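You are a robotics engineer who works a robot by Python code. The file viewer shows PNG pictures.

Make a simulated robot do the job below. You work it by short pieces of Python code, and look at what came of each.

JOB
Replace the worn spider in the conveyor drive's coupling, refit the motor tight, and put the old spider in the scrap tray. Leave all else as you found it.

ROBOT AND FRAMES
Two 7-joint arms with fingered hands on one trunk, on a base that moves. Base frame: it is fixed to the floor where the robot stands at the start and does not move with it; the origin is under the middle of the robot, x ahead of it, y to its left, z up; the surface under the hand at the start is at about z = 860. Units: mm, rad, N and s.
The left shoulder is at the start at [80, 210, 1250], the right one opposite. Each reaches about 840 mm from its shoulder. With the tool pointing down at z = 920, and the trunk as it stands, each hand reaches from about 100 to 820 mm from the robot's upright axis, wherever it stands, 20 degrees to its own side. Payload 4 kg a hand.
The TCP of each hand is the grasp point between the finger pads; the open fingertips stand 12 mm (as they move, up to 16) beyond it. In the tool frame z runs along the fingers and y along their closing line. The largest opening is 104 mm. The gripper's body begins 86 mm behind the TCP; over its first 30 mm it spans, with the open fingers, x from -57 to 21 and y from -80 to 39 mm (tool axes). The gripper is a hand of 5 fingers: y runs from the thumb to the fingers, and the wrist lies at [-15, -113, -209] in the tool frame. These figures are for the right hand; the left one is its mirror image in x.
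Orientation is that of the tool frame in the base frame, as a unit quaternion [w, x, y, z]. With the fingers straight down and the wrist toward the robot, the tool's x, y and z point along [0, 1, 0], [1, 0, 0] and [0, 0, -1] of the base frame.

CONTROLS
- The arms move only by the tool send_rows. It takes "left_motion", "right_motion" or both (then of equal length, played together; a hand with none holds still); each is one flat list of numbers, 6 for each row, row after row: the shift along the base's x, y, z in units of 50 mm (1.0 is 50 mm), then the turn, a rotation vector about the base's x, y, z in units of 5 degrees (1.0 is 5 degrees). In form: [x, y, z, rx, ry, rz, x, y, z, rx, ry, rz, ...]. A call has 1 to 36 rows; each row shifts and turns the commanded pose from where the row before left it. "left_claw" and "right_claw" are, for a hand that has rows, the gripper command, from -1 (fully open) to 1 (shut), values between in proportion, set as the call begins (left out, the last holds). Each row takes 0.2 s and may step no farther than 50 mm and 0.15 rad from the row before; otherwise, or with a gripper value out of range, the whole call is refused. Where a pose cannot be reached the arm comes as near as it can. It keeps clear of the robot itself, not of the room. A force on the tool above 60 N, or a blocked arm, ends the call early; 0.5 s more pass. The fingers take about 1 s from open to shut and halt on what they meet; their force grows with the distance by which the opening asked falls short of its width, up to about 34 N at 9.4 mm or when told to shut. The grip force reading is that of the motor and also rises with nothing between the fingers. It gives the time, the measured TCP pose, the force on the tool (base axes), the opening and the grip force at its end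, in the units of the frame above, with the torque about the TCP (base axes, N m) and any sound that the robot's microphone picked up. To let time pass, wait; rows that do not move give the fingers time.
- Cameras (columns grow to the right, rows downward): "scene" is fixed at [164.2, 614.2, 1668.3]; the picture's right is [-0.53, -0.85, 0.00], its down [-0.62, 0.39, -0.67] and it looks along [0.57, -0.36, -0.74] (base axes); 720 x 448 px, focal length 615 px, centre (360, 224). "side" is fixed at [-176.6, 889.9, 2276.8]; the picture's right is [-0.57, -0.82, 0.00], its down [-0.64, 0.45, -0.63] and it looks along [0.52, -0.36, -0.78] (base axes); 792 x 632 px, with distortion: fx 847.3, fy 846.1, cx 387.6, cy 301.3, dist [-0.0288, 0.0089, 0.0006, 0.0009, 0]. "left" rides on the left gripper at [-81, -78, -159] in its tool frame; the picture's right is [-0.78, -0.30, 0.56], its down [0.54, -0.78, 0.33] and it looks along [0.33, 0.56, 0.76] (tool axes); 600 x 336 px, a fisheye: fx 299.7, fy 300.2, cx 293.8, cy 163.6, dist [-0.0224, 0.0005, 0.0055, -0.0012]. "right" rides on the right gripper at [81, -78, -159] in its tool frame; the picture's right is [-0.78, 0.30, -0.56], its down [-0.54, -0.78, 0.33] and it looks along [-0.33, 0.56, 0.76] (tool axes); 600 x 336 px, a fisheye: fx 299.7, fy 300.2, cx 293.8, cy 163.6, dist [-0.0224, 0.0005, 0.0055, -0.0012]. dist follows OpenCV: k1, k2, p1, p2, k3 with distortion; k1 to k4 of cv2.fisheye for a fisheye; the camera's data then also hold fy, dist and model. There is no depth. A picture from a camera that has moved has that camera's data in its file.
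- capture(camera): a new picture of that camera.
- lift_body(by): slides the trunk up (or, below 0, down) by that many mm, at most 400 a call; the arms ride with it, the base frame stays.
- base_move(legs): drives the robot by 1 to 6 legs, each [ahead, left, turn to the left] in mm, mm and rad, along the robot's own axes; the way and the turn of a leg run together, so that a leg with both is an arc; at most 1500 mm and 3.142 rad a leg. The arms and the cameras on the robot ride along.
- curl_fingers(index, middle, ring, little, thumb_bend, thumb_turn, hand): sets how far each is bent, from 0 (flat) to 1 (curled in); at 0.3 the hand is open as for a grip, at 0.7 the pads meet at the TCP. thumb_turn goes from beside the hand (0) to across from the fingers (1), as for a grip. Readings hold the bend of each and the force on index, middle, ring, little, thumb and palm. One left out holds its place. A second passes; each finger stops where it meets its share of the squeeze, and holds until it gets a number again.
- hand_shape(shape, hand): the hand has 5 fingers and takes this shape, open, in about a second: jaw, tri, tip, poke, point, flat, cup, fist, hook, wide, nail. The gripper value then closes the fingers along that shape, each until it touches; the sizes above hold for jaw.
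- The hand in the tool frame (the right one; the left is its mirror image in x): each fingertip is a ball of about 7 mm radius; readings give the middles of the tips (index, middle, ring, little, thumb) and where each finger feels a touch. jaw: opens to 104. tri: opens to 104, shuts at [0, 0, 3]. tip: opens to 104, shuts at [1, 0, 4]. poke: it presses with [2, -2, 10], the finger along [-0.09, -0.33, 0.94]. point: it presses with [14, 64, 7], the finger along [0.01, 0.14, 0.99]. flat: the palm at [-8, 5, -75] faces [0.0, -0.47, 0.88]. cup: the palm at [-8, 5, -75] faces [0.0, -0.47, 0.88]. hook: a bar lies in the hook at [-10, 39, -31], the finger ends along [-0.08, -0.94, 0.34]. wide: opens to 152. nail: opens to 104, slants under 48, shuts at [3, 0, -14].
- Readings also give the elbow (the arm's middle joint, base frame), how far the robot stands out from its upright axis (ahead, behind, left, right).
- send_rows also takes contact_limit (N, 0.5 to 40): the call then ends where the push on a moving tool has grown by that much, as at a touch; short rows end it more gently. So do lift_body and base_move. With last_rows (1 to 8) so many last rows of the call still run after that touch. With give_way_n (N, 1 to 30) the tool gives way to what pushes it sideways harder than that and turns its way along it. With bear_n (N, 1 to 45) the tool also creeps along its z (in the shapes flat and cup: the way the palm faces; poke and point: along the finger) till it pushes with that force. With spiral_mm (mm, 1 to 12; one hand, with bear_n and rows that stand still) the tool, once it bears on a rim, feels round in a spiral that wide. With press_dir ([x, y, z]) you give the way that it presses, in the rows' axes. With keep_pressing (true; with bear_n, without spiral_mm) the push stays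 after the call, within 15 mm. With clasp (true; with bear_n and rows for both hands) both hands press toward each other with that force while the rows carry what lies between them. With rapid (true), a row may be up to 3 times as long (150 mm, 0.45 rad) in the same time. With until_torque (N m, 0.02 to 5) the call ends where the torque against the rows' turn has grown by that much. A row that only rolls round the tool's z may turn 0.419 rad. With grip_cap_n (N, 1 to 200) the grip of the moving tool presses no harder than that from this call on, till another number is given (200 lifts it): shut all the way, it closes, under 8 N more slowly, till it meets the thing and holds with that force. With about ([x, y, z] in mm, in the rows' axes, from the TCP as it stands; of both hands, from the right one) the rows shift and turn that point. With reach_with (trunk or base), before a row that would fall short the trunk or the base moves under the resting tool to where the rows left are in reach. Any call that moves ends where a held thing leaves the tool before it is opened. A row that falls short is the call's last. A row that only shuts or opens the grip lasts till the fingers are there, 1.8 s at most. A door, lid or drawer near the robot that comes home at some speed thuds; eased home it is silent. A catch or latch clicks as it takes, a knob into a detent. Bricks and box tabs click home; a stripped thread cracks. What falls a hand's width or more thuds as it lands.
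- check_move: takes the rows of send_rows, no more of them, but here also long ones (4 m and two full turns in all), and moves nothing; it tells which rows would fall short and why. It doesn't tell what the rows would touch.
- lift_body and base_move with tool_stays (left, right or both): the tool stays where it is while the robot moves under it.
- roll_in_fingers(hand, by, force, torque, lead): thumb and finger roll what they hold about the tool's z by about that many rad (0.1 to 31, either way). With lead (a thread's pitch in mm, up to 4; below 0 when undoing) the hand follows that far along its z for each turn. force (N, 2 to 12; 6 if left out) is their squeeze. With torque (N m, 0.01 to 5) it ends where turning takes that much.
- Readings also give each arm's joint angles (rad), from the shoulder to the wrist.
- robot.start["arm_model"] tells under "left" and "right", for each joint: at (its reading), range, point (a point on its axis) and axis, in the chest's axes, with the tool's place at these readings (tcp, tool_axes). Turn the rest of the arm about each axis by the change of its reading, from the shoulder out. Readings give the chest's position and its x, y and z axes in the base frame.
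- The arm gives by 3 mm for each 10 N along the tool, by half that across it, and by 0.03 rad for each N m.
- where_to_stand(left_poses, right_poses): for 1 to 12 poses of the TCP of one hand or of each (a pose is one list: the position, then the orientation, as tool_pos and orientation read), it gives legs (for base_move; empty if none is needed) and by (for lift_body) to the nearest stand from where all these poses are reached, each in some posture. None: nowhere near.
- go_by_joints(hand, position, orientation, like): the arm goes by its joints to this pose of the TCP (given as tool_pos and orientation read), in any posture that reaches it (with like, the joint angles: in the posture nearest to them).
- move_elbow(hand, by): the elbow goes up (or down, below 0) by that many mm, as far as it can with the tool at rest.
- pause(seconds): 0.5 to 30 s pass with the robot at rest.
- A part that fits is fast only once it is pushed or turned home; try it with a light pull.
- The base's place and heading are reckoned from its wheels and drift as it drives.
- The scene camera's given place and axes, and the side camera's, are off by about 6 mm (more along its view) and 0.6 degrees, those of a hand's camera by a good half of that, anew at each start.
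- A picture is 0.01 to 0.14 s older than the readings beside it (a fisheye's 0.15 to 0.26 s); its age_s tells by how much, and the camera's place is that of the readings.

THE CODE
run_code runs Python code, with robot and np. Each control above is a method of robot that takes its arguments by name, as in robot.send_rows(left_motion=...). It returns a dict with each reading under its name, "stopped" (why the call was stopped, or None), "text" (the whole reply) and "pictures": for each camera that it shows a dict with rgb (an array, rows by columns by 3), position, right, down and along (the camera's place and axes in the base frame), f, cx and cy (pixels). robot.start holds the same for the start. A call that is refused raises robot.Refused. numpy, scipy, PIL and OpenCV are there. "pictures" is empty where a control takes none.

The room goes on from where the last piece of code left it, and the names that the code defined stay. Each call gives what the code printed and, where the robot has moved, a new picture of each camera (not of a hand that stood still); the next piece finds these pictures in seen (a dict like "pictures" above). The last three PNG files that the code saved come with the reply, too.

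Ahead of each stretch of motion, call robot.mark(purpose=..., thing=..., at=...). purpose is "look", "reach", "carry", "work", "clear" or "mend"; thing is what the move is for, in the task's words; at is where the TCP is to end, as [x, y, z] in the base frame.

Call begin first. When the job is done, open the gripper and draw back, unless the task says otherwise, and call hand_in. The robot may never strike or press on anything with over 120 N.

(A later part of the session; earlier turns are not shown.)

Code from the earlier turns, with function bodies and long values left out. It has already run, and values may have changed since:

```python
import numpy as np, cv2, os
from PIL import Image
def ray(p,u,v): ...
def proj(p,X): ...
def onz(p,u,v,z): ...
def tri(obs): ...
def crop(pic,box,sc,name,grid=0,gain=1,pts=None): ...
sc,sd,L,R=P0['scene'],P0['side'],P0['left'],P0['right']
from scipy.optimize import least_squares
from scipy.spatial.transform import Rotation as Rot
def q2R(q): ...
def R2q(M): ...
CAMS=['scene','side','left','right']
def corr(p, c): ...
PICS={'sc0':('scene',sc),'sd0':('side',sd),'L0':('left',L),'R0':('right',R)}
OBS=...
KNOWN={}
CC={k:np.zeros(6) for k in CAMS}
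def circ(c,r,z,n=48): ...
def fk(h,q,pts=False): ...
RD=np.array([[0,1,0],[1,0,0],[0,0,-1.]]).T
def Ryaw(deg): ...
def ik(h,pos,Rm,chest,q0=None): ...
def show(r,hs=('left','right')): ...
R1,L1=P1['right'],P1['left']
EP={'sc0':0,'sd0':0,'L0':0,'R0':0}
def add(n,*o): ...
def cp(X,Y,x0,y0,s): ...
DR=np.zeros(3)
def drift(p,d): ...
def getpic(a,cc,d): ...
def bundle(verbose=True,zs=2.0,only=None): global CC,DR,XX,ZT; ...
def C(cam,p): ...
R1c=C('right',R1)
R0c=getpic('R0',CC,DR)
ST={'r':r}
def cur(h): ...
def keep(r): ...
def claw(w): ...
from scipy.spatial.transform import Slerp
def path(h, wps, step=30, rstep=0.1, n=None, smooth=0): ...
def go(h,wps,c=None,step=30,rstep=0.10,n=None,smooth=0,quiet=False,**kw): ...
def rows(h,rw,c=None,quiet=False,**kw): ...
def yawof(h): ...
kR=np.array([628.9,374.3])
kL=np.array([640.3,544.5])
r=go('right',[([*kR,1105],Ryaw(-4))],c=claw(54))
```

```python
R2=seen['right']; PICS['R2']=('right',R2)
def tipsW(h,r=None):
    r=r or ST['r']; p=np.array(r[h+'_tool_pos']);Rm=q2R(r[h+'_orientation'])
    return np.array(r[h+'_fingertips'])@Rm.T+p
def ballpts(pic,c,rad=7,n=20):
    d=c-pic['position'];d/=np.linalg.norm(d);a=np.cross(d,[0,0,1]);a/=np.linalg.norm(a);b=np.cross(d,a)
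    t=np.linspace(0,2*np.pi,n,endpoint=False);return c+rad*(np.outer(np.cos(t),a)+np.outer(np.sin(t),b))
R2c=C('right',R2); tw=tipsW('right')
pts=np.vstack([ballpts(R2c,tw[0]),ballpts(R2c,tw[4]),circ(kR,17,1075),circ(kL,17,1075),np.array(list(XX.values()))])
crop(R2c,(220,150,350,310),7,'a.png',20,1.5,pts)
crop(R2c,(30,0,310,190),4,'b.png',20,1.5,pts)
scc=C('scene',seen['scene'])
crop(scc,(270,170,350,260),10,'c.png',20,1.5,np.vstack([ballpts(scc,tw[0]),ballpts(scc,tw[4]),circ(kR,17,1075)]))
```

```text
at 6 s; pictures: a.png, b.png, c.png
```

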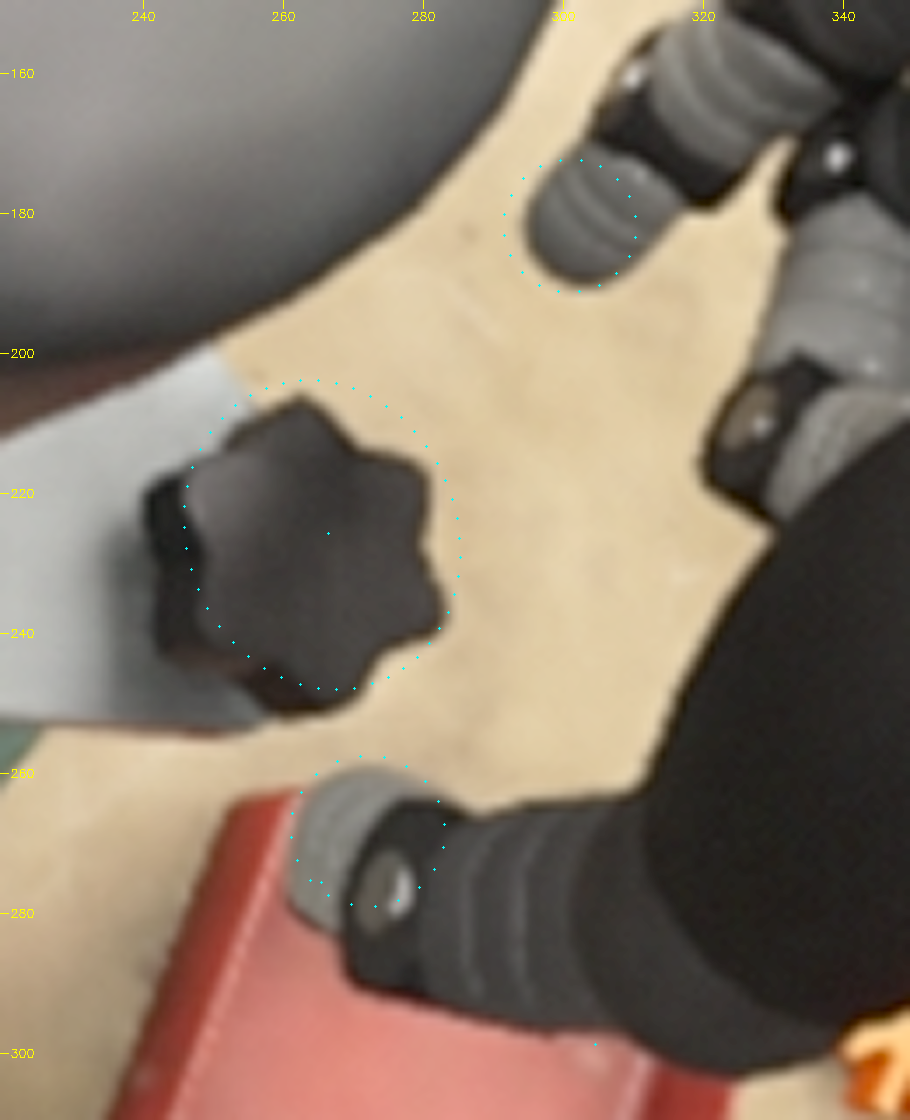

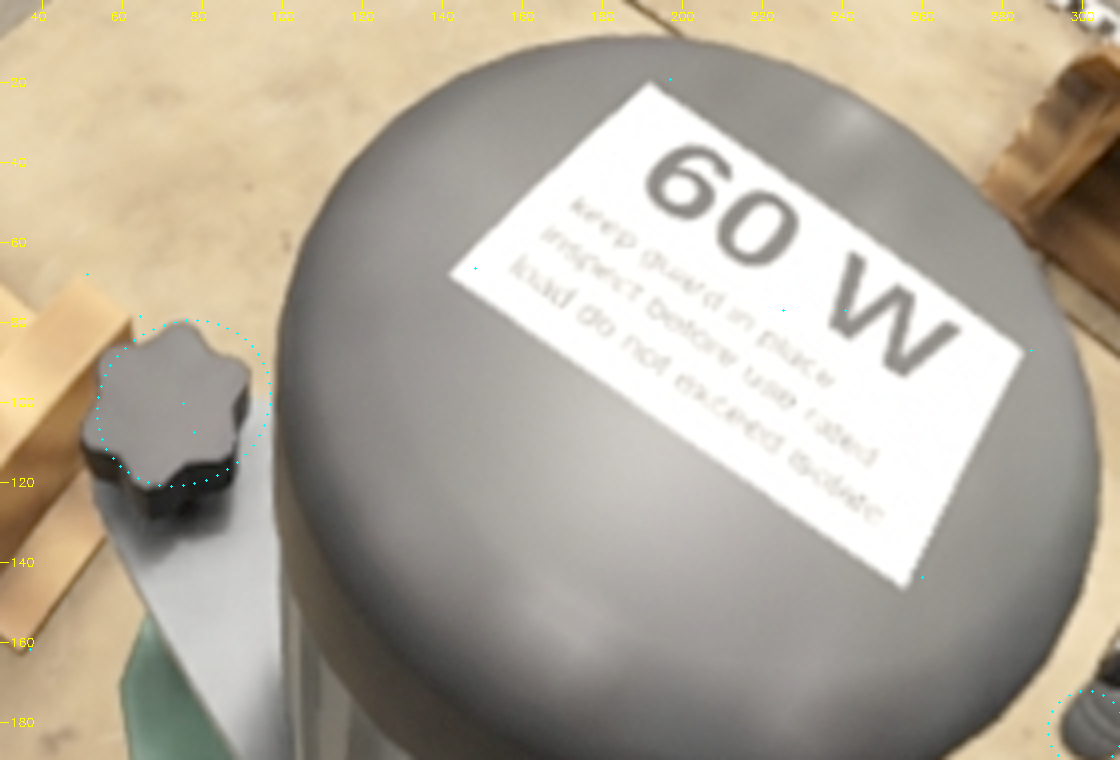

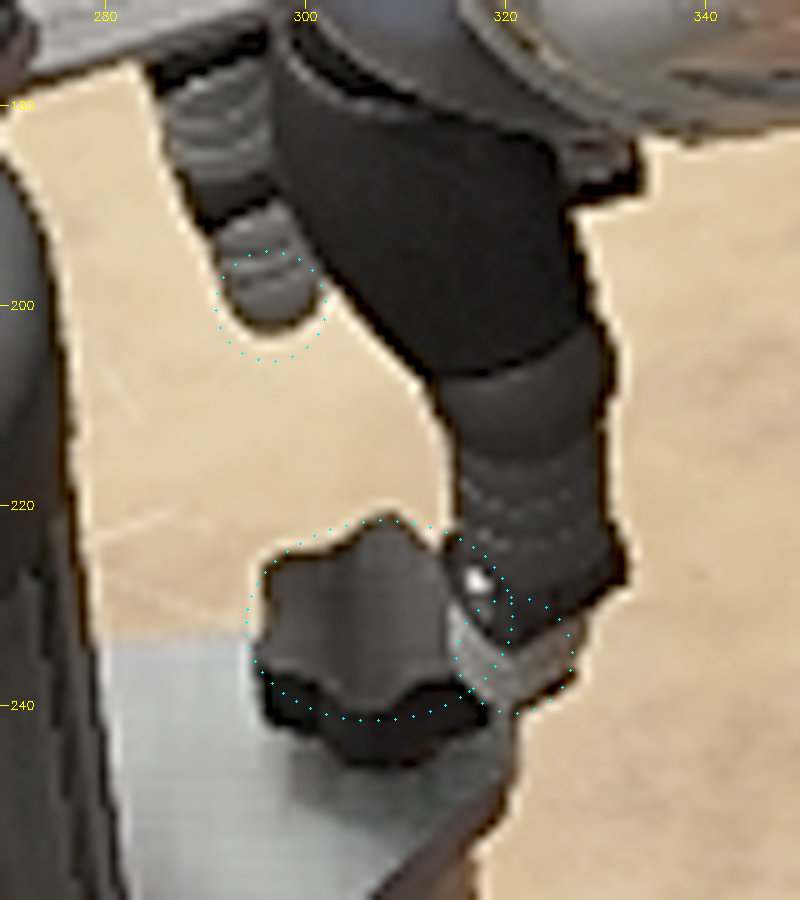

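```python
add('knobR',('R2',*cp(318,542,220,150,7)));add('knobL',('R2',*cp(166.7,405.3,30,0,4)))
for n,a in [('labTL',(650,82)),('labTR',(1026,353)),('labBR',(906,590)),('labBL',(449,275))]: add(n,('R2',*cp(*a,30,0,4)))
bundle(only=['knobL','knobR','labTL','labTR','labBR','labBL','label','spider','boltFR'])
```

```text
scene [ 5.2  0.6 -1. ] [-0.7   0.68 -0.59]
side [ 0.9 -3.4  0.8] [-0.3   0.09  0.07]
left [-0.4  1.5  6. ] [-0.45 -0.23  0.41]
right [ 0.7 -2.6 -2.7] [-0.2  -0.4  -0.06]
zt 859.6358693608925 drift [-0.44622639 -2.92011208 -0.00569962]
knobL [ 638.3  547.4 1074.3] [('sc0', [-0.7, -0.7]), ('sd0', [-0.2, 0.5]), ('L0', [0.1, -0.1]), ('R1', [-1.1, 0.8]), ('R2', [0.7, 0.0])]
knobR [ 628.1  377.1 1073.6] [('sc0', [-0.2, -0.4]), ('sd0', [0.1, 0.4]), ('R0', [-0.2, 0.4]), ('R1', [0.0, 0.0]), ('R2', [0.1, -0.2])]
boltFR [578.3 400.4 876. ] [('sc0', [-0.3, -0.0]), ('sd0', [-0.0, -0.0]), ('L0', [-0.1, 0.1]), ('R0', [0.0, 0.1]), ('R1', [0.3, 0.3])]
label [ 636.8  460.7 1176.5] [('sc0', [0.4, 0.1]), ('sd0', [-0.1, -0.2]), ('R1', [-0.1, -0.2])]
spider [651.3  88.6 873.7] [('sc0', [0.2, -0.1]), ('R0', [0.0, -0.0]), ('sd0', [-0.2, 0.1])]
labTL [ 653.8  486.  1179.8] [('sc0', [-0.0, 0.1]), ('sd0', [-0.4, -0.1]), ('R1', [-0.9, -0.0]), ('R2', [0.5, 0.1])]
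labTR [ 651.1  434.5 1178.4] [('sc0', [-0.1, -0.4]), ('sd0', [0.3, -0.9]), ('R1', [0.2, 0.3]), ('R2', [-0.5, -0.0])]
labBR [ 616.5  436.4 1177.8] [('sc0', [0.6, 0.5]), ('sd0', [0.5, -0.3]), ('R1', [-0.1, 0.1]), ('R2', [-0.1, -0.4])]
labBL [ 618.8  488.3 1179.7] [('sc0', [-0.2, -0.1]), ('sd0', [-0.2, 0.3]), ('R1', [-1.1, 0.2]), ('R2', [0.6, 0.0])]
at 6 s; pictures: none, as the robot has not moved
```

```python
kR=np.array([628.3,376.5])
r=go('right',[([*kR,1090],Ryaw(-4)),([*kR,1071],None)],step=15)
r=rows('right',[[0]*6]*3,c=claw(18))
print(r['text'])
```

```text
stopped: None clock 6.7
right pos [627.3, 377.9, 1071.0] q [-0.001, 0.732, 0.682, -0.001] F [-0.2, 0.5, 0.6] T [-0.03, 0.03, 0.01] w 53.1 g 0.1 ff [0.0, 0.1, 0.0, 0.0, 0.1, 0.0]
stopped: None clock 8.4
right pos [628.2, 377.3, 1071.3] q [0.0, 0.733, 0.68, 0.0] F [2.0, 1.2, -0.4] T [-0.01, -0.04, 0.05] w 28.3 g 23.7 ff [16.1, 0.0, 0.1, 0.1, 14.0, 0.0]
clock: 8.4
left_tool_pos: [417.2, 788.0, 1117.8]
left_orientation: [0.0, 0.709, 0.706, -0.001]
left_ft_force: [-0.8, 0.4, -0.2]
left_mean force: [-0.14, -0.13, -0.1]
left_wrist_torque: [-0.04, -0.01, -0.04]
left_width: 103.5
left_grasp_force: 0.0
left_shape: jaw
left_bend: [0.3, 0.3, 0.3, 0.3, 0.3, 0.97]
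left_finger forces: [0.1, 0.0, 0.0, 0.1, 0.0, 0.1]
left_fingertips: [[-6.0, 58.0, 3.1], [11.1, 59.3, 4.5], [28.5, 59.8, 1.1], [42.6, 56.6, -18.9], [-0.2, -59.6, 2.8]]
left_joint angles: [1.477, 0.976, -0.408, 1.778, 1.093, -2.021, -0.333]
left_elbow: [173.2, 731.0, 1063.7]
right_tool_pos: [628.2, 377.3, 1071.3]
right_orientation: [0.0, 0.733, 0.68, 0.0]
right_ft_force: [2.0, 1.2, -0.4]
right_mean force: [1.07, 0.92, 0.17]
right_wrist_torque: [-0.01, -0.04, 0.05]
right_width: 28.3
right_grasp_force: 23.7
right_shape: tip
right_bend: [0.59, 1.0, 1.0, 1.0, 0.58, 1.0]
right_finger forces: [16.1, 0.0, 0.1, 0.1, 14.0, 0.0]
right_fingertips: [[1.5, 21.2, 3.7], [-9.9, -3.8, -56.9], [-23.7, -6.6, -63.8], [-36.6, -6.8, -68.6], [1.4, -20.8, 2.3]]
right_touch: [[1.1, 18.1, 3.6], -, -, -, [1.0, -16.0, 2.3]]
right_joint angles: [-0.072, 1.573, -1.445, 1.271, 0.899, -1.569, 1.372]
right_elbow: [460.9, 72.8, 1240.9]
right joints allow a turn about the tool's z of: [1.222, -2.269]
trunk travel left (down, up): [-625.0, 215.0]
robot x, y, heading: [78.3, 283.6, -0.007]
stands out: [594.0, 270.0, 568.0, 277.0]
chest position: [83.6, 287.1, 1246.3]
chest axes: [[1.0, -0.0047, -0.0028], [0.0047, 1.0, -0.0017], [0.0028, 0.0017, 1.0]]
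at 8 s; pictures: scene, right, side
```

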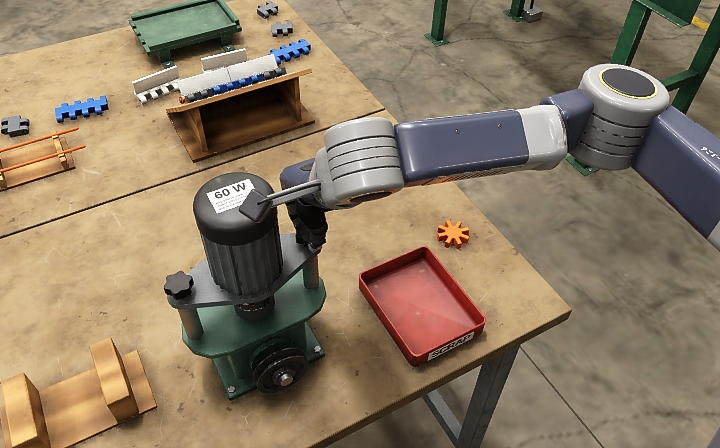

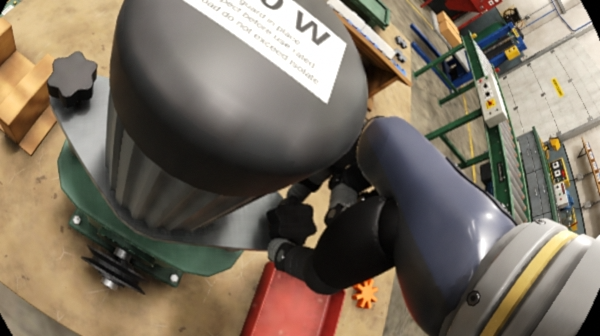

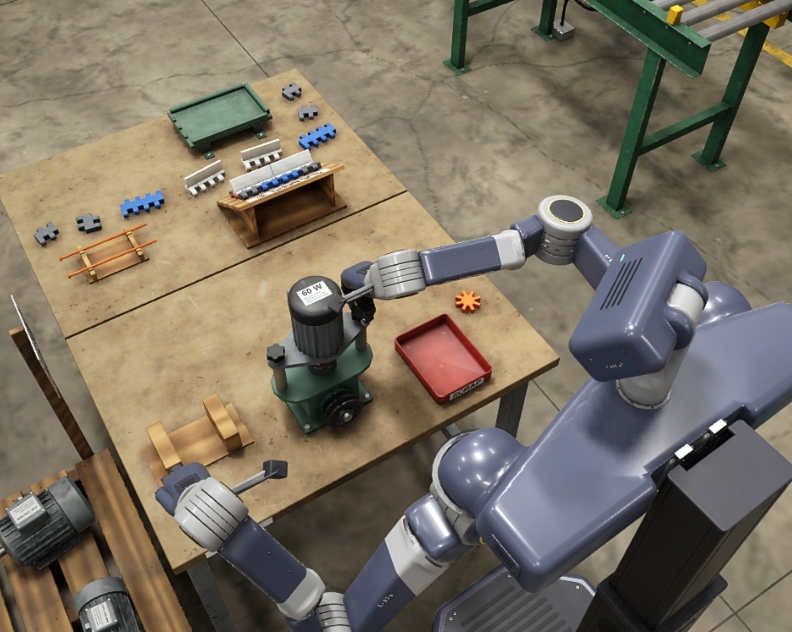

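```python
robot.mark(purpose='work',thing='right star knob of the motor',at=[628,377,1071])
for i in range(4):
    r=rows('right',[[0,0,0,0,0,0.4]]*2,about=[0,1.2,0]); print(yawof('right'),r['right_fingertips'][0],r['right_fingertips'][4])
    if r['stopped'] or abs(r['right_wrist_torque'][2])>0.9: break
print(r['text'][-300:])
```

```text
stopped: None clock 9.3
right pos [628.1, 379.9, 1069.0] q [0.0, 0.708, 0.707, 0.0] F [0.7, 4.7, -0.4] T [-0.01, -0.01, 0.03] w 25.8 g 30.5 ff [28.5, 0.0, 0.0, 0.0, 26.9, 0.0]
[ 0.    0.   -0.08] [0.5, 20.3, 3.4] [2.0, -19.8, 2.5]
stopped: None clock 10.1
right pos [628.1, 378.3, 1071.2] q [0.0, 0.684, 0.729, 0.0] F [1.0, 3.0, -0.3] T [0.0, -0.02, -0.06] w 25.4 g 27.0 ff [23.9, 0.0, 0.0, 0.0, 23.2, 0.0]
[0.   0.   3.65] [1.8, 21.3, 3.5] [2.0, -19.8, 2.5]
stopped: None clock 10.9
right pos [628.0, 378.3, 1071.2] q [0.0, 0.659, 0.752, 0.0] F [0.1, 2.6, -0.3] T [0.03, -0.03, -0.04] w 25.4 g 27.3 ff [23.5, 0.1, 0.0, 0.0, 23.3, 0.0]
[0.   0.   7.54] [1.8, 21.3, 3.5] [2.0, -19.8, 2.5]
stopped: None clock 11.7
right pos [627.9, 378.6, 1071.3] q [0.0, 0.631, 0.775, 0.0] F [-0.4, 2.3, 0.1] T [-0.01, -0.06, -0.06] w 25.5 g 27.5 ff [23.3, 0.0, 0.0, 0.0, 23.5, 0.1]
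[ 0.   0.  11.7] [1.8, 21.3, 3.5] [0.8, -20.2, 2.3]
w a turn about the tool's z of: [1.571, -2.094]
trunk travel left (down, up): [-625.0, 215.0]
robot x, y, heading: [78.3, 283.6, -0.007]
stands out: [592.0, 270.0, 568.0, 296.0]
chest position: [83.4, 287.3, 1249.8]
chest axes: [[1.0, -0.0046, -0.0026], [0.0046, 1.0, -0.0023], [0.0026, 0.0023, 1.0]]
at 12 s; pictures: scene, right, side
```

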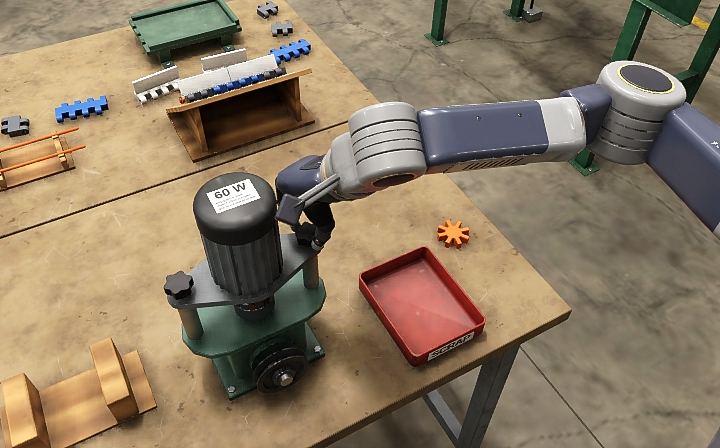

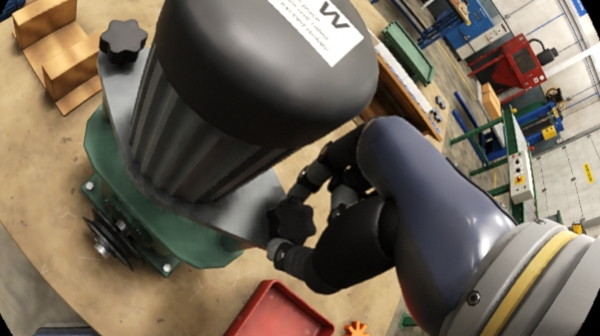

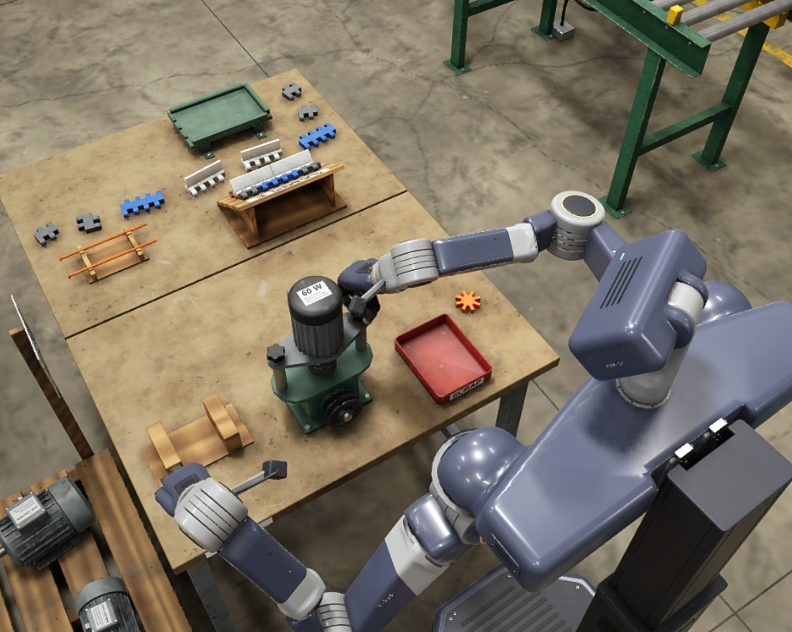

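```python
def star(c,z,ph,r1=17,r2=13.8):
    t=np.radians(ph+np.arange(12)*30); rr=np.where(np.arange(12)%2==0,r1,r2)
    return np.stack([c[0]+rr*np.cos(t),c[1]+rr*np.sin(t),np.full(12,z)],1)
crop(C('right',seen['right']),(240,160,350,280),8,'a.png',20,2.2,star([628,379],1074,26))
crop(C('scene',seen['scene']),(270,190,350,270),10,'b.png',20,2.2,star([628,377],1074,26))
```

```text
at 12 s; pictures: a.png, b.png
```

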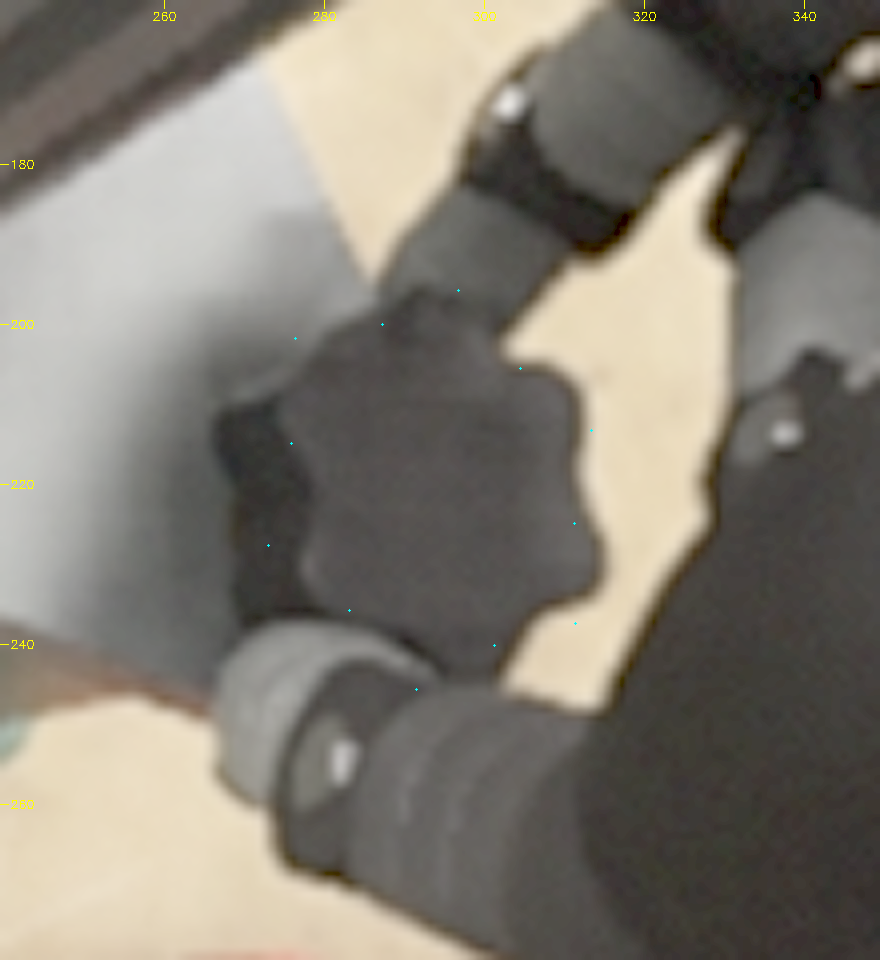

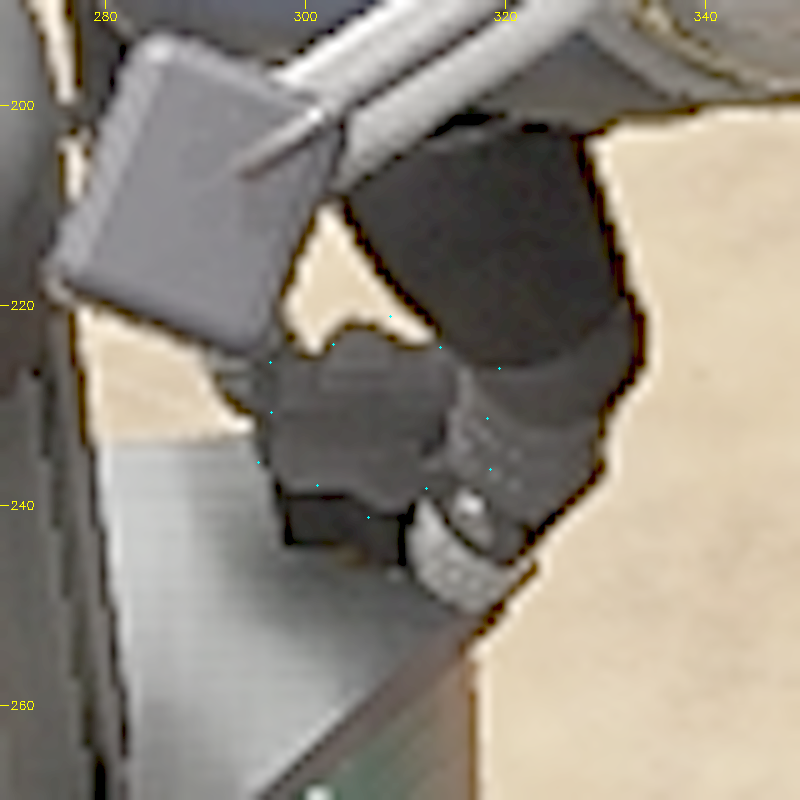

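```python
r=keep(robot.roll_in_fingers(hand='right',by=-12.6,lead=-1.25,force=6))
print(r['text'])
```

```text
clock: 76.1
left_tool_pos: [416.9, 787.9, 1117.9]
left_orientation: [0.0, 0.709, 0.706, -0.001]
left_ft_force: [-0.4, -0.1, -1.3]
left_mean force: [0.11, 0.0, 0.05]
left_wrist_torque: [-0.02, -0.03, 0.01]
left_width: 103.5
left_grasp_force: 0.1
left_shape: jaw
left_bend: [0.3, 0.3, 0.3, 0.3, 0.3, 0.97]
left_finger forces: [0.0, 0.0, 0.0, 0.0, 0.0, 0.0]
left_fingertips: [[-6.0, 58.0, 3.1], [11.1, 59.3, 4.5], [28.5, 59.8, 1.1], [42.6, 56.6, -18.9], [-0.2, -59.6, 2.8]]
left_joint angles: [1.478, 0.967, -0.41, 1.78, 1.089, -2.016, -0.34]
left_elbow: [176.2, 732.2, 1063.3]
right_tool_pos: [631.4, 375.6, 1071.9]
right_orientation: [-0.011, -0.305, 0.951, 0.043]
right_ft_force: [0.8, -1.9, -0.6]
right_mean force: [0.09, -1.18, -0.23]
right_wrist_torque: [0.04, 0.05, -0.05]
right_width: 65.9
right_grasp_force: 0.1
right_shape: tip
right_bend: [0.45, 0.93, 0.94, 0.96, 0.44, 1.0]
right_finger forces: [0.0, 0.1, 1.4, 0.0, 0.0, 0.0]
right_fingertips: [[0.3, 38.5, 3.9], [-9.0, -3.8, -48.0], [-24.6, -8.4, -53.3], [-36.3, -8.1, -61.6], [-0.3, -40.2, 3.3]]
right_touch: [-, -, [-33.6, 33.4, -34.3], -, -]
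right_joint angles: [-0.267, 1.532, -0.822, 0.227, 1.567, -1.78, -1.641]
right_elbow: [453.6, 138.8, 1221.7]
trunk travel left (down, up): [-624.0, 216.0]
robot x, y, heading: [78.3, 283.5, -0.007]
stands out: [695.0, 270.0, 567.0, 288.0]
chest position: [84.7, 287.0, 1248.8]
chest axes: [[1.0, -0.0047, -0.0028], [0.0047, 1.0, -0.0012], [0.0028, 0.0012, 1.0]]
fingers rolled: -2.845
strokes: 6
at 76 s; pictures: scene, right, side
```

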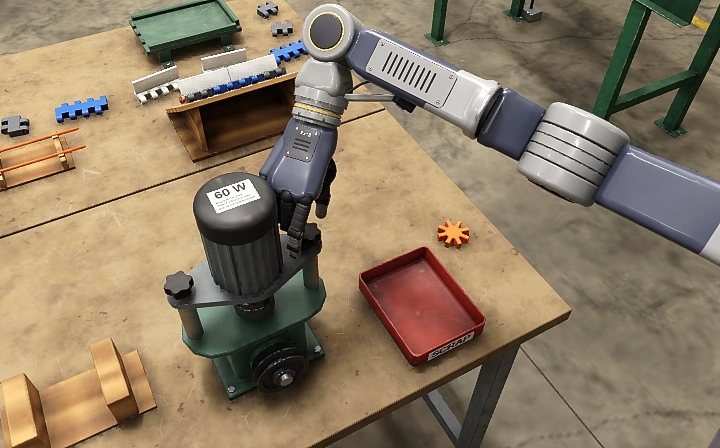

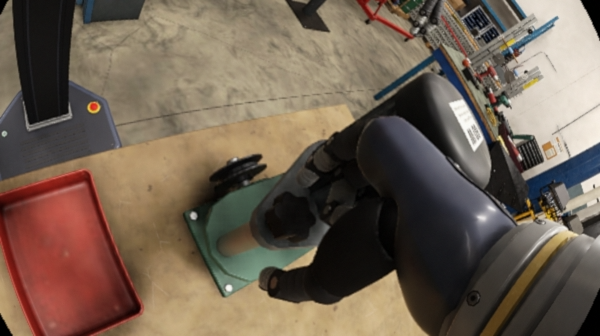

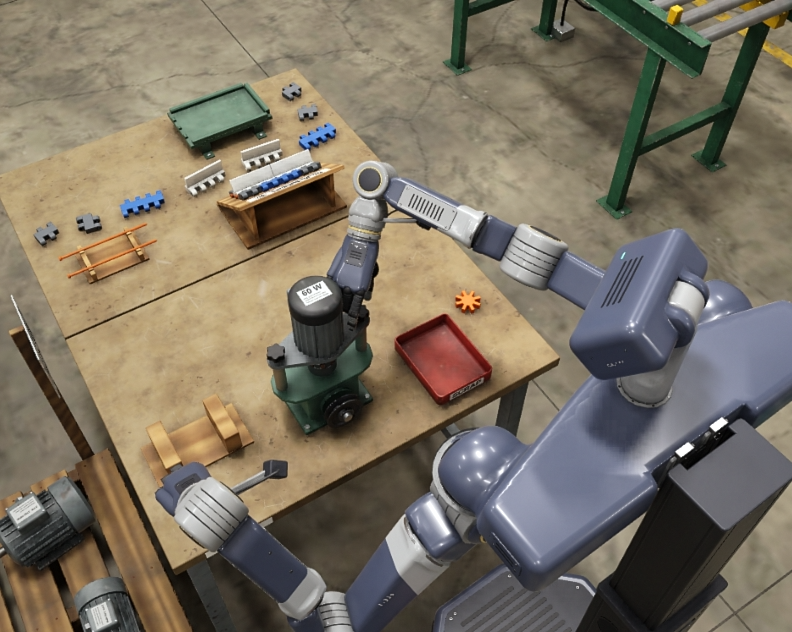

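```python
print({k:v for k,v in r.items() if k not in('pictures','text') and not k.startswith('left')})
p,Rm=cur('right'); print(Rm.round(3), tipsW('right').round(1))
crop(C('right',seen['right']),(170,60,520,320),3,'a.png',20,1.8)
crop(C('scene',seen['scene']),(150,90,380,350),4,'b.png',20,1.8,np.vstack([star([628,377],1074,26),star([638,547],1074,29),[XX[k] for k in('labTL','labTR','labBL','labBR','boltFR')]]))
crop(C('side',seen['side']),(260,190,420,390),5,'c.png',20,1.8)
```

```text
{'stopped': None, 'clock': 76.1, 'right_tool_pos': [631.4, 375.6, 1071.9], 'right_orientation': [-0.011, -0.305, 0.951, 0.043], 'right_ft_force': [0.8, -1.9, -0.6], 'right_mean force': [0.09, -1.18, -0.23], 'right_wrist_torque': [0.04, 0.05, -0.05], 'right_width': 65.9, 'right_grasp_force': 0.1, 'right_shape': 'tip', 'right_bend': [0.45, 0.93, 0.94, 0.96, 0.44, 1.0], 'right_finger forces': [0.0, 0.1, 1.4, 0.0, 0.0, 0.0], 'right_fingertips': [[0.3, 38.5, 3.9], [-9.0, -3.8, -48.0], [-24.6, -8.4, -53.3], [-36.3, -8.1, -61.6], [-0.3, -40.2, 3.3]], 'right_touch': [None, None, [-33.6, 33.4, -34.3], None, None], 'right_joint angles': [-0.267, 1.532, -0.822, 0.227, 1.567, -1.78, -1.641], 'right_elbow': [453.6, 138.8, 1221.7], 'trunk travel left (down, up)': [-624.0, 216.0], 'robot x, y, heading': [78.3, 283.5, -0.007], 'stands out': [695.0, 270.0, 567.0, 288.0], 'chest position': [84.7, 287.0, 1248.8], 'chest axes': [[1.0, -0.0047, -0.0028], [0.0047, 1.0, -0.0012], [0.0028, 0.0012, 1.0]], 'fingers rolled': -2.845, 'strokes': 6}
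[[-0.814 -0.58  -0.047]
 [-0.581  0.81   0.075]
 [-0.005  0.089 -0.996]] [[ 608.7  406.9 1071.4]
 [ 643.2  374.1 1119.4]
 [ 658.8  379.1 1124.4]
 [ 668.5  385.5 1132.7]
 [ 654.8  343.5 1065.1]]
at 76 s; pictures: a.png, b.png, c.png
```

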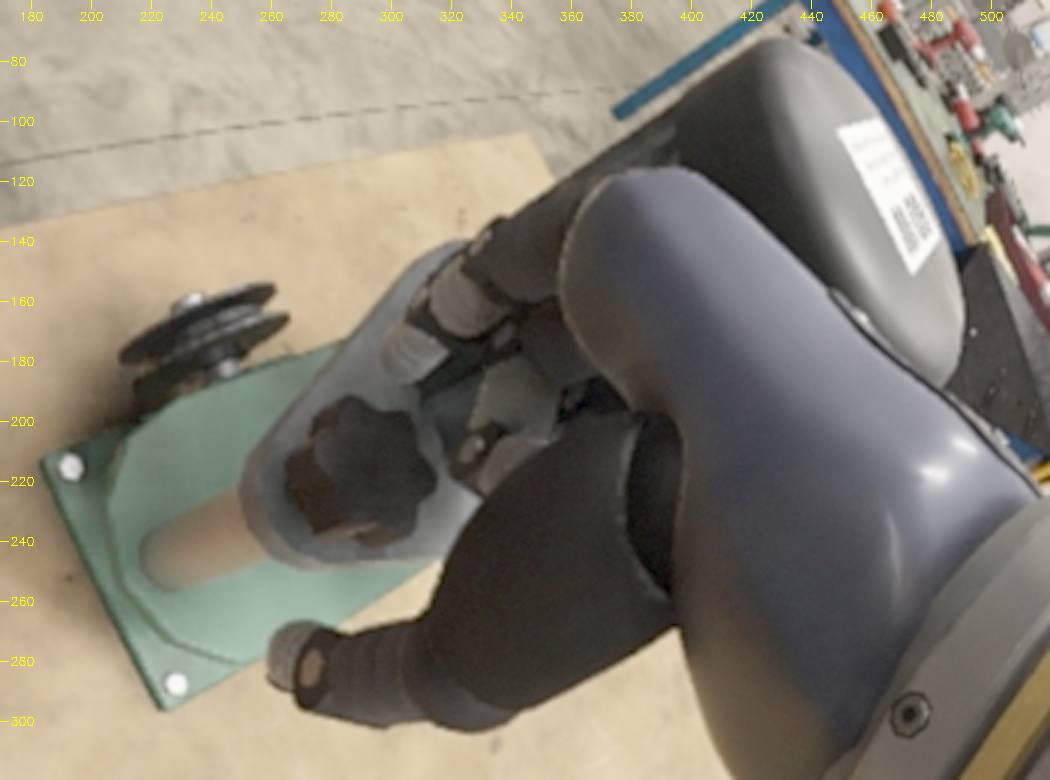

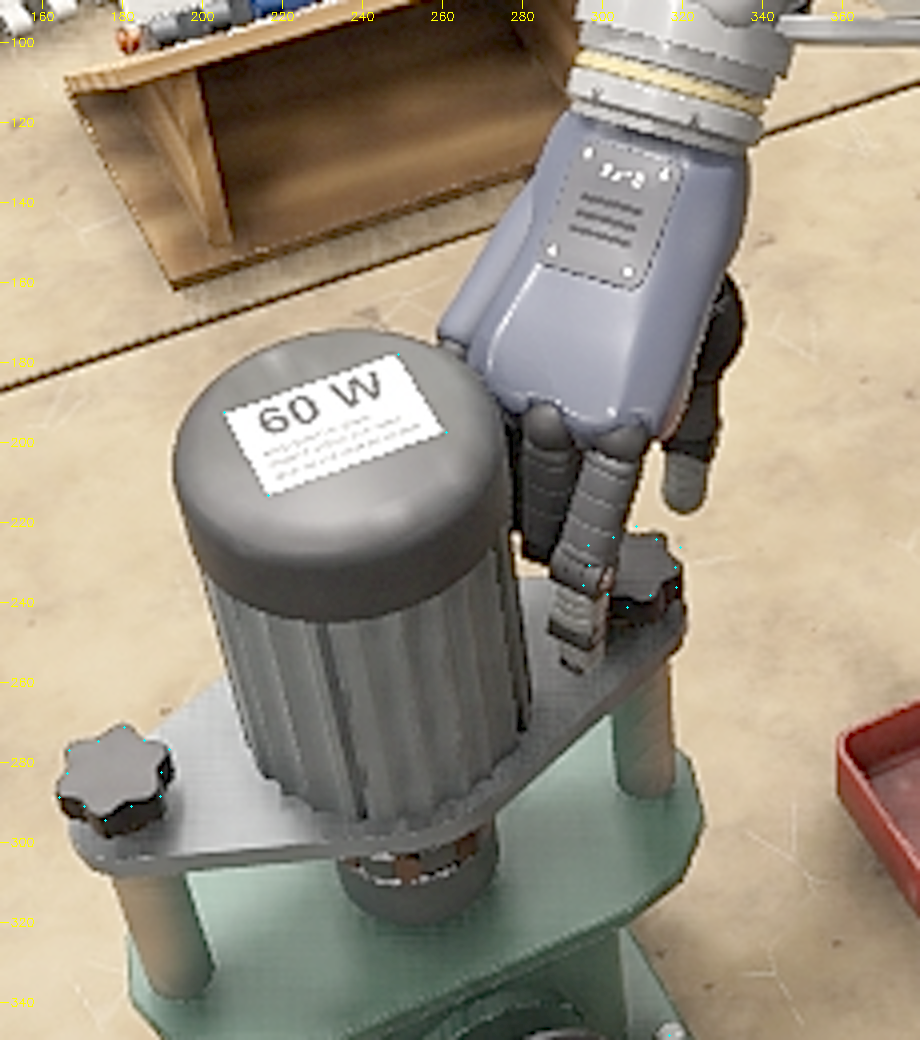

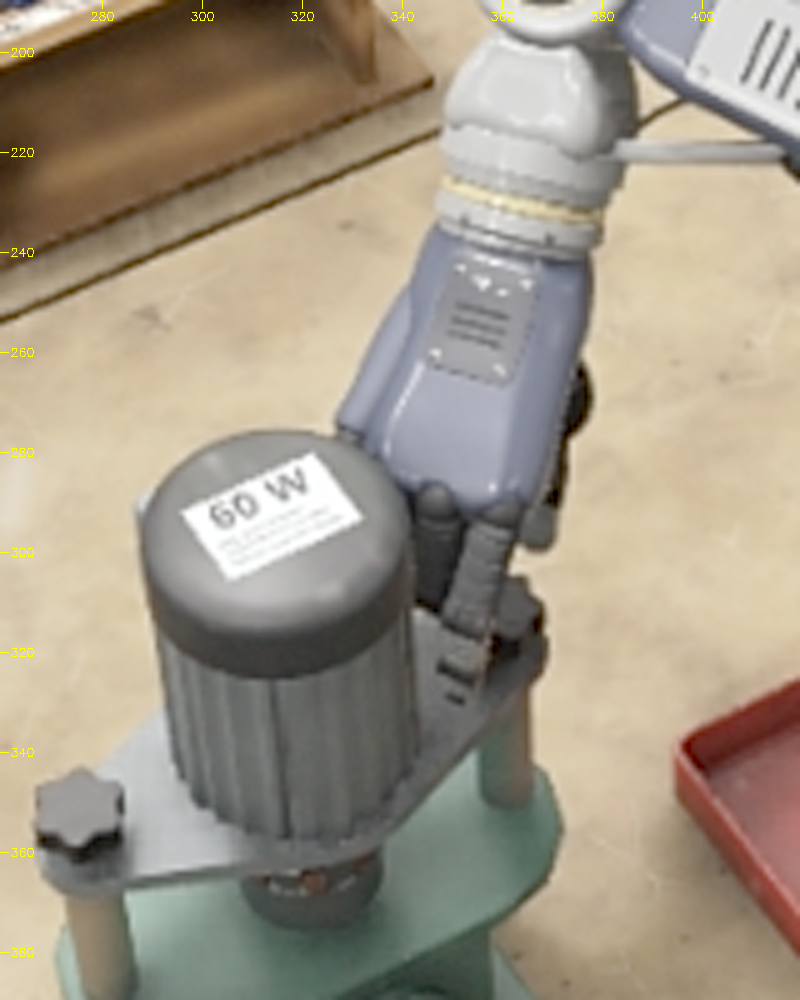

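```python
p,Rm=cur('right')
wps=[(p+[0,-4,14],Rm),(p+[0,-14,30],Rm),([628,338,1110],Ryaw(95)),([628,338,1110],Ryaw(20)),([628,372,1100],Ryaw(-20))]
rw=path('right',wps,step=18,rstep=0.125); print(len(rw)//6)
ck=robot.check_move(right_motion=rw); print(ck['text'])
if ck['text'].startswith('every row'):
    robot.mark(purpose='mend',thing='right star knob of the motor',at=[628,372,1100])
    r=rows('right',rw); print(yawof('right'),r['right_joint angles'],r['right_elbow'])
```

```text
26
every row is in reach
right fingertips at the last pose, as now bent (base frame): [[664.0, 359.0, 1096.0], [620.0, 365.0, 1147.0], [611.0, 352.0, 1153.0], [607.0, 341.0, 1162.0], [590.0, 386.0, 1097.0]]
stopped: None clock 82.4
right pos [627.2, 373.5, 1100.5] q [0.0, 0.818, 0.576, -0.001] F [0.3, -0.7, 0.3] T [-0.01, 0.0, 0.01] w 65.9 g 0.0 ff [0.1, 0.0, 0.0, 0.1, 0.0, 0.1]
[ -0.08   0.08 -19.7 ] [-0.246, 1.4, -1.051, 1.154, 0.487, -1.904, 1.361] [450.9, 131.9, 1189.2]
at 82 s; pictures: scene, right, side
```

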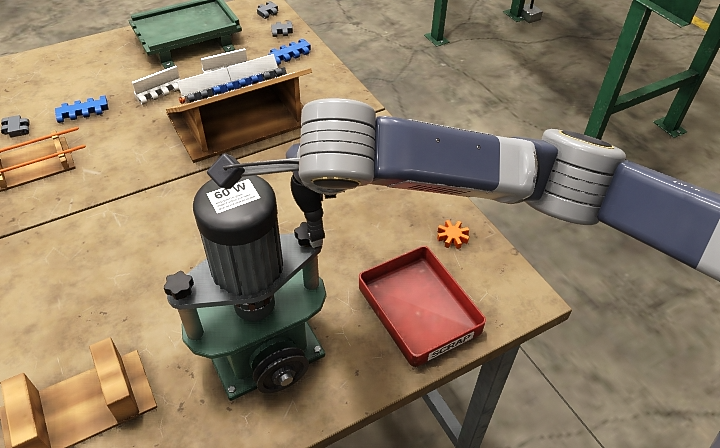

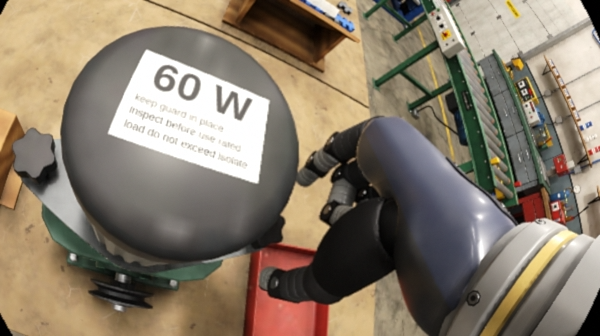

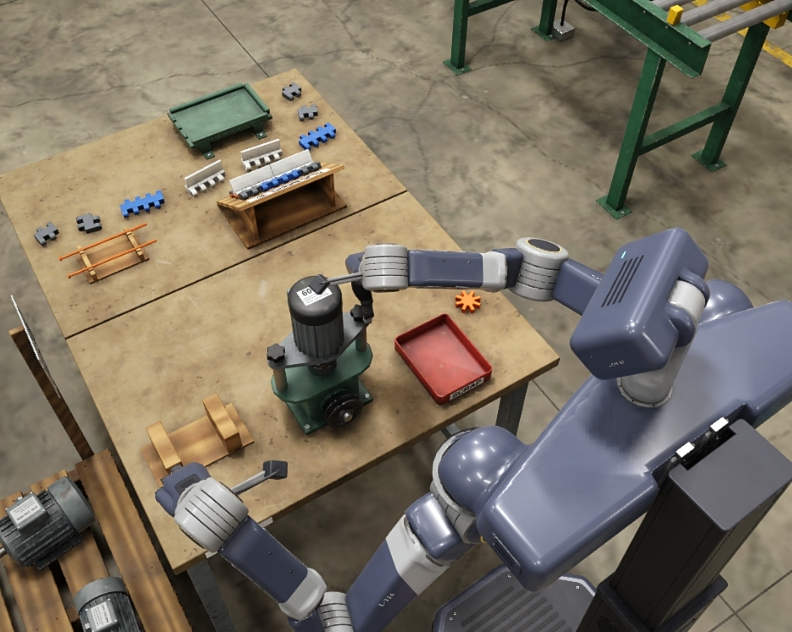

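```python
a=crop(C('right',seen['right']),(240,200,300,260),10,None,20,2.2,star([628,378.5],1075,0))
b=crop(C('scene',seen['scene']),(285,212,335,262),12,None,20,2.2,star([628,377],1075,0))
c=crop(C('side',seen['side']),(340,292,380,332),15,None,20,2.2,star([628,377],1075,0))
Image.fromarray(np.hstack([a,b,c])).save('a.png')
def topview(pic,c,z,half=30,s=10,gain=2.0,grid=True):
    # rectified view from above: up=+x, left=+y
    n=int(2*half*s); g=(np.arange(n)+.5)/s-half
    Xg=c[0]-g[:,None]+0*g[None,:]; Yg=c[1]-g[None,:]+0*g[:,None]
    uv=proj(pic,np.stack([Xg.ravel(),Yg.ravel(),np.full(n*n,z)],1)).reshape(n,n,2).astype(np.float32)
    im=cv2.remap(pic['rgb'],uv[...,0],uv[...,1],cv2.INTER_CUBIC)
    im=np.ascontiguousarray((255*(im/255.)**(1/gain)).astype(np.uint8))
    if grid:
        cv2.drawMarker(im,(n//2,n//2),(0,255,255),cv2.MARKER_CROSS,10,1)
        for a in range(0,360,15):
            t=np.radians(a); p1=(int(n/2-np.sin(t)*n*.47),int(n/2-np.cos(t)*n*.47)); p2=(int(n/2-np.sin(t)*n*.5),int(n/2-np.cos(t)*n*.5))
            cv2.line(im,p1,p2,(0,255,255),1)
            if a%45==0: cv2.putText(im,str(a),(int(n/2-np.sin(t)*n*.43)-12,int(n/2-np.cos(t)*n*.43)+4),0,.45,(0,255,255),1)
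    return im
Image.fromarray(np.hstack([topview(C(k,seen[k]),[628,377.5],1075,25) for k in('right','scene','side')])).save('b.png')
```

```text
at 82 s; pictures: a.png, b.png
```

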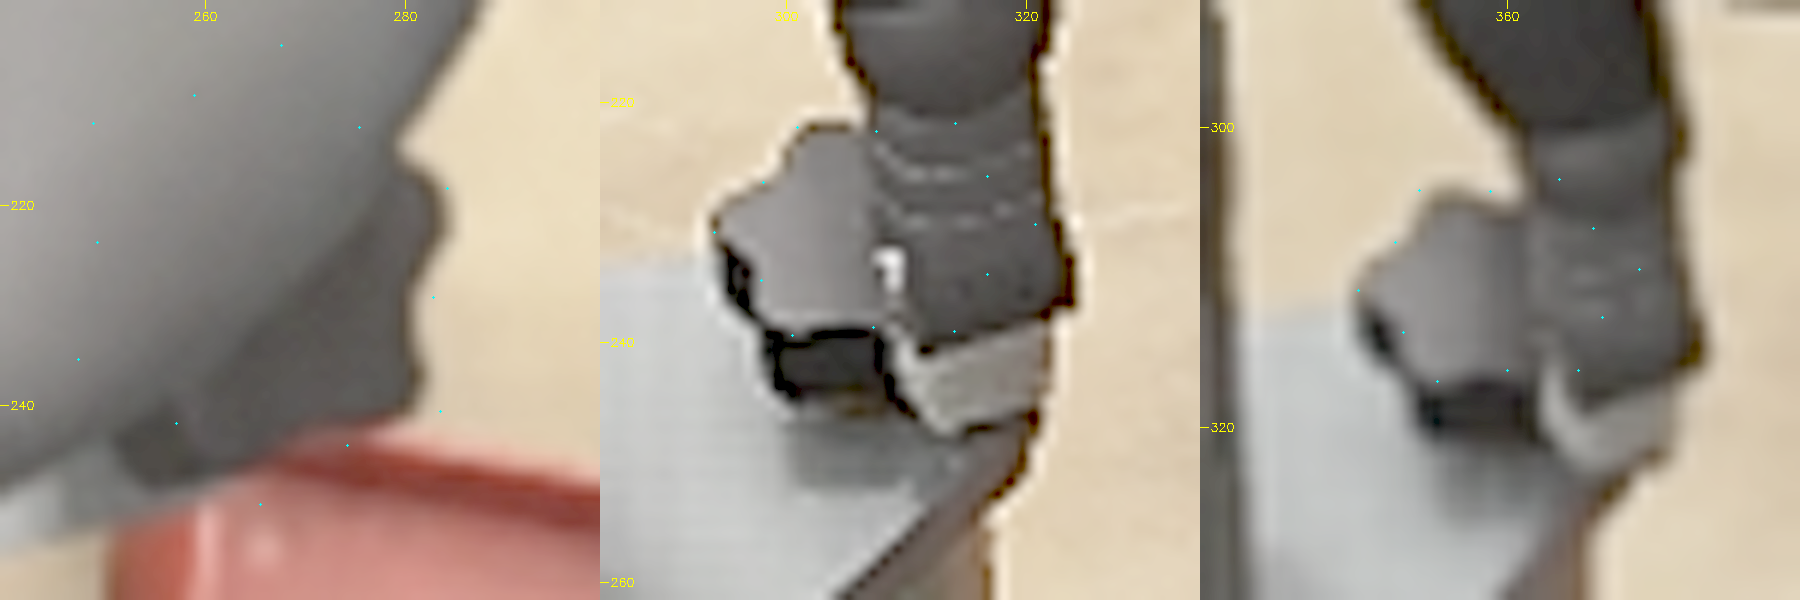

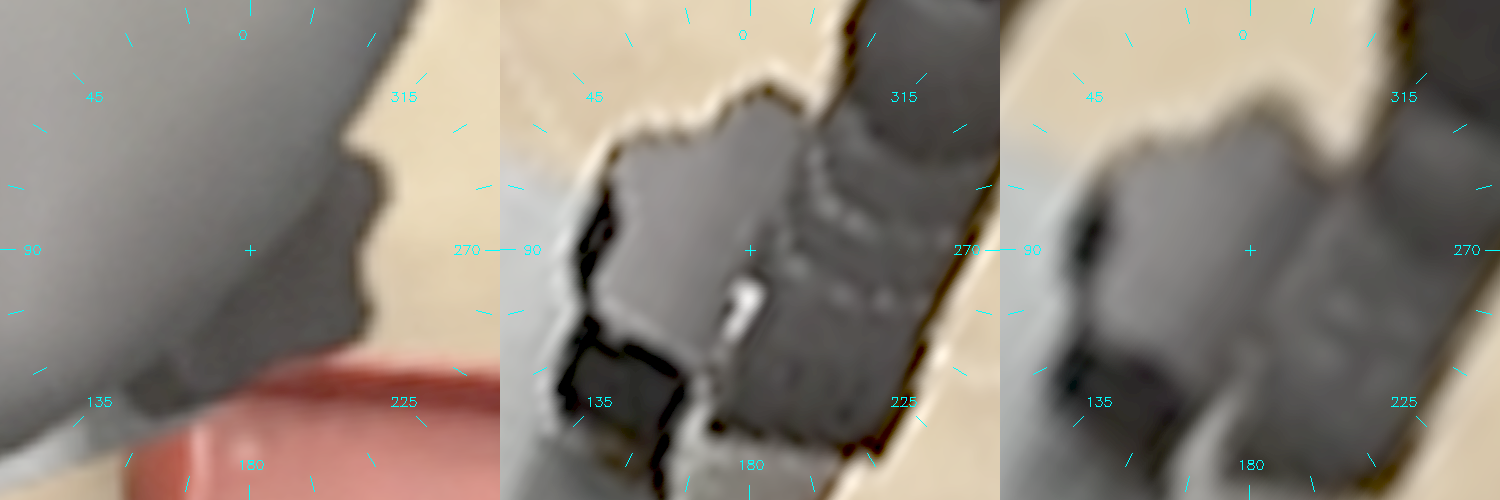

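```python
kR=np.array([628.0,379.0])
wps=[([*kR,1092],Ryaw(-33)),([*kR,1072],Ryaw(-36))]
print(robot.check_move(right_motion=path('right',wps+[([*kR,1072],Ryaw(27))],step=15))['text'])
robot.mark(purpose='work',thing='right star knob of the motor',at=[628,379,1072])
r=go('right',wps,step=12,c=claw(43)); print(r['right_joint angles'],r['right_elbow'])
def turn(h,deg,dz=0,c=None,lead0=1,dxy=(0,0),quiet=True,**kw):
    n=int(np.ceil(abs(deg)/22))
    rw=[[0]*6]*lead0+[[dxy[0]/50/n,dxy[1]/50/n,dz/50/n,0,0,deg/5/n]]*n
    t=ST['r']['clock']; r=rows(h,rw,c=c,quiet=True,**kw)
    print('%s %+4d t%.1f'%(h[0],deg,r['clock']-t),'p',r[h+'_tool_pos'],'yaw',yawof(h)[2],'F',r[h+'_ft_force'],'Tz',r[h+'_wrist_torque'][2],'w',r[h+'_width'],'ff',r[h+'_finger forces'],r['stopped'] or '')
    return r
r=turn('right',63,1.2,c=claw(21))
print(r['right_fingertips'],r['right_joint angles'])
```

```text
every row is in reach
right fingertips at the last pose, as now bent (base frame): [[663.0, 395.0, 1068.0], [628.0, 368.0, 1119.0], [633.0, 352.0, 1127.0], [637.0, 342.0, 1134.0], [592.0, 360.0, 1069.0]]
stopped: None clock 83.9
right pos [629.1, 378.1, 1071.2] q [0.0, 0.892, 0.452, -0.001] F [0.2, 0.8, 0.0] T [-0.01, 0.01, 0.0] w 41.6 g 0.0 ff [0.1, 0.0, 0.1, 0.0, 0.1, 0.0]
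[-0.356, 1.393, -1.066, 0.969, 0.443, -1.965, 1.6] [444.2, 157.7, 1186.9]
r  +63 t1.9 p [626.4, 377.3, 1071.3] yaw 26.4 F [0.2, 2.2, -0.2] Tz -0.04 w 26.5 ff [16.1, 0.1, 0.0, 0.0, 15.4, 0.1] 
[[1.3, 20.8, 3.9], [-8.5, -3.0, -58.1], [-24.4, -6.4, -63.8], [-36.1, -5.5, -69.6], [1.3, -20.8, 1.7]] [0.012, 1.295, -1.077, 1.365, 0.747, -1.47, 0.665]
at 86 s; pictures: scene, right, side
```

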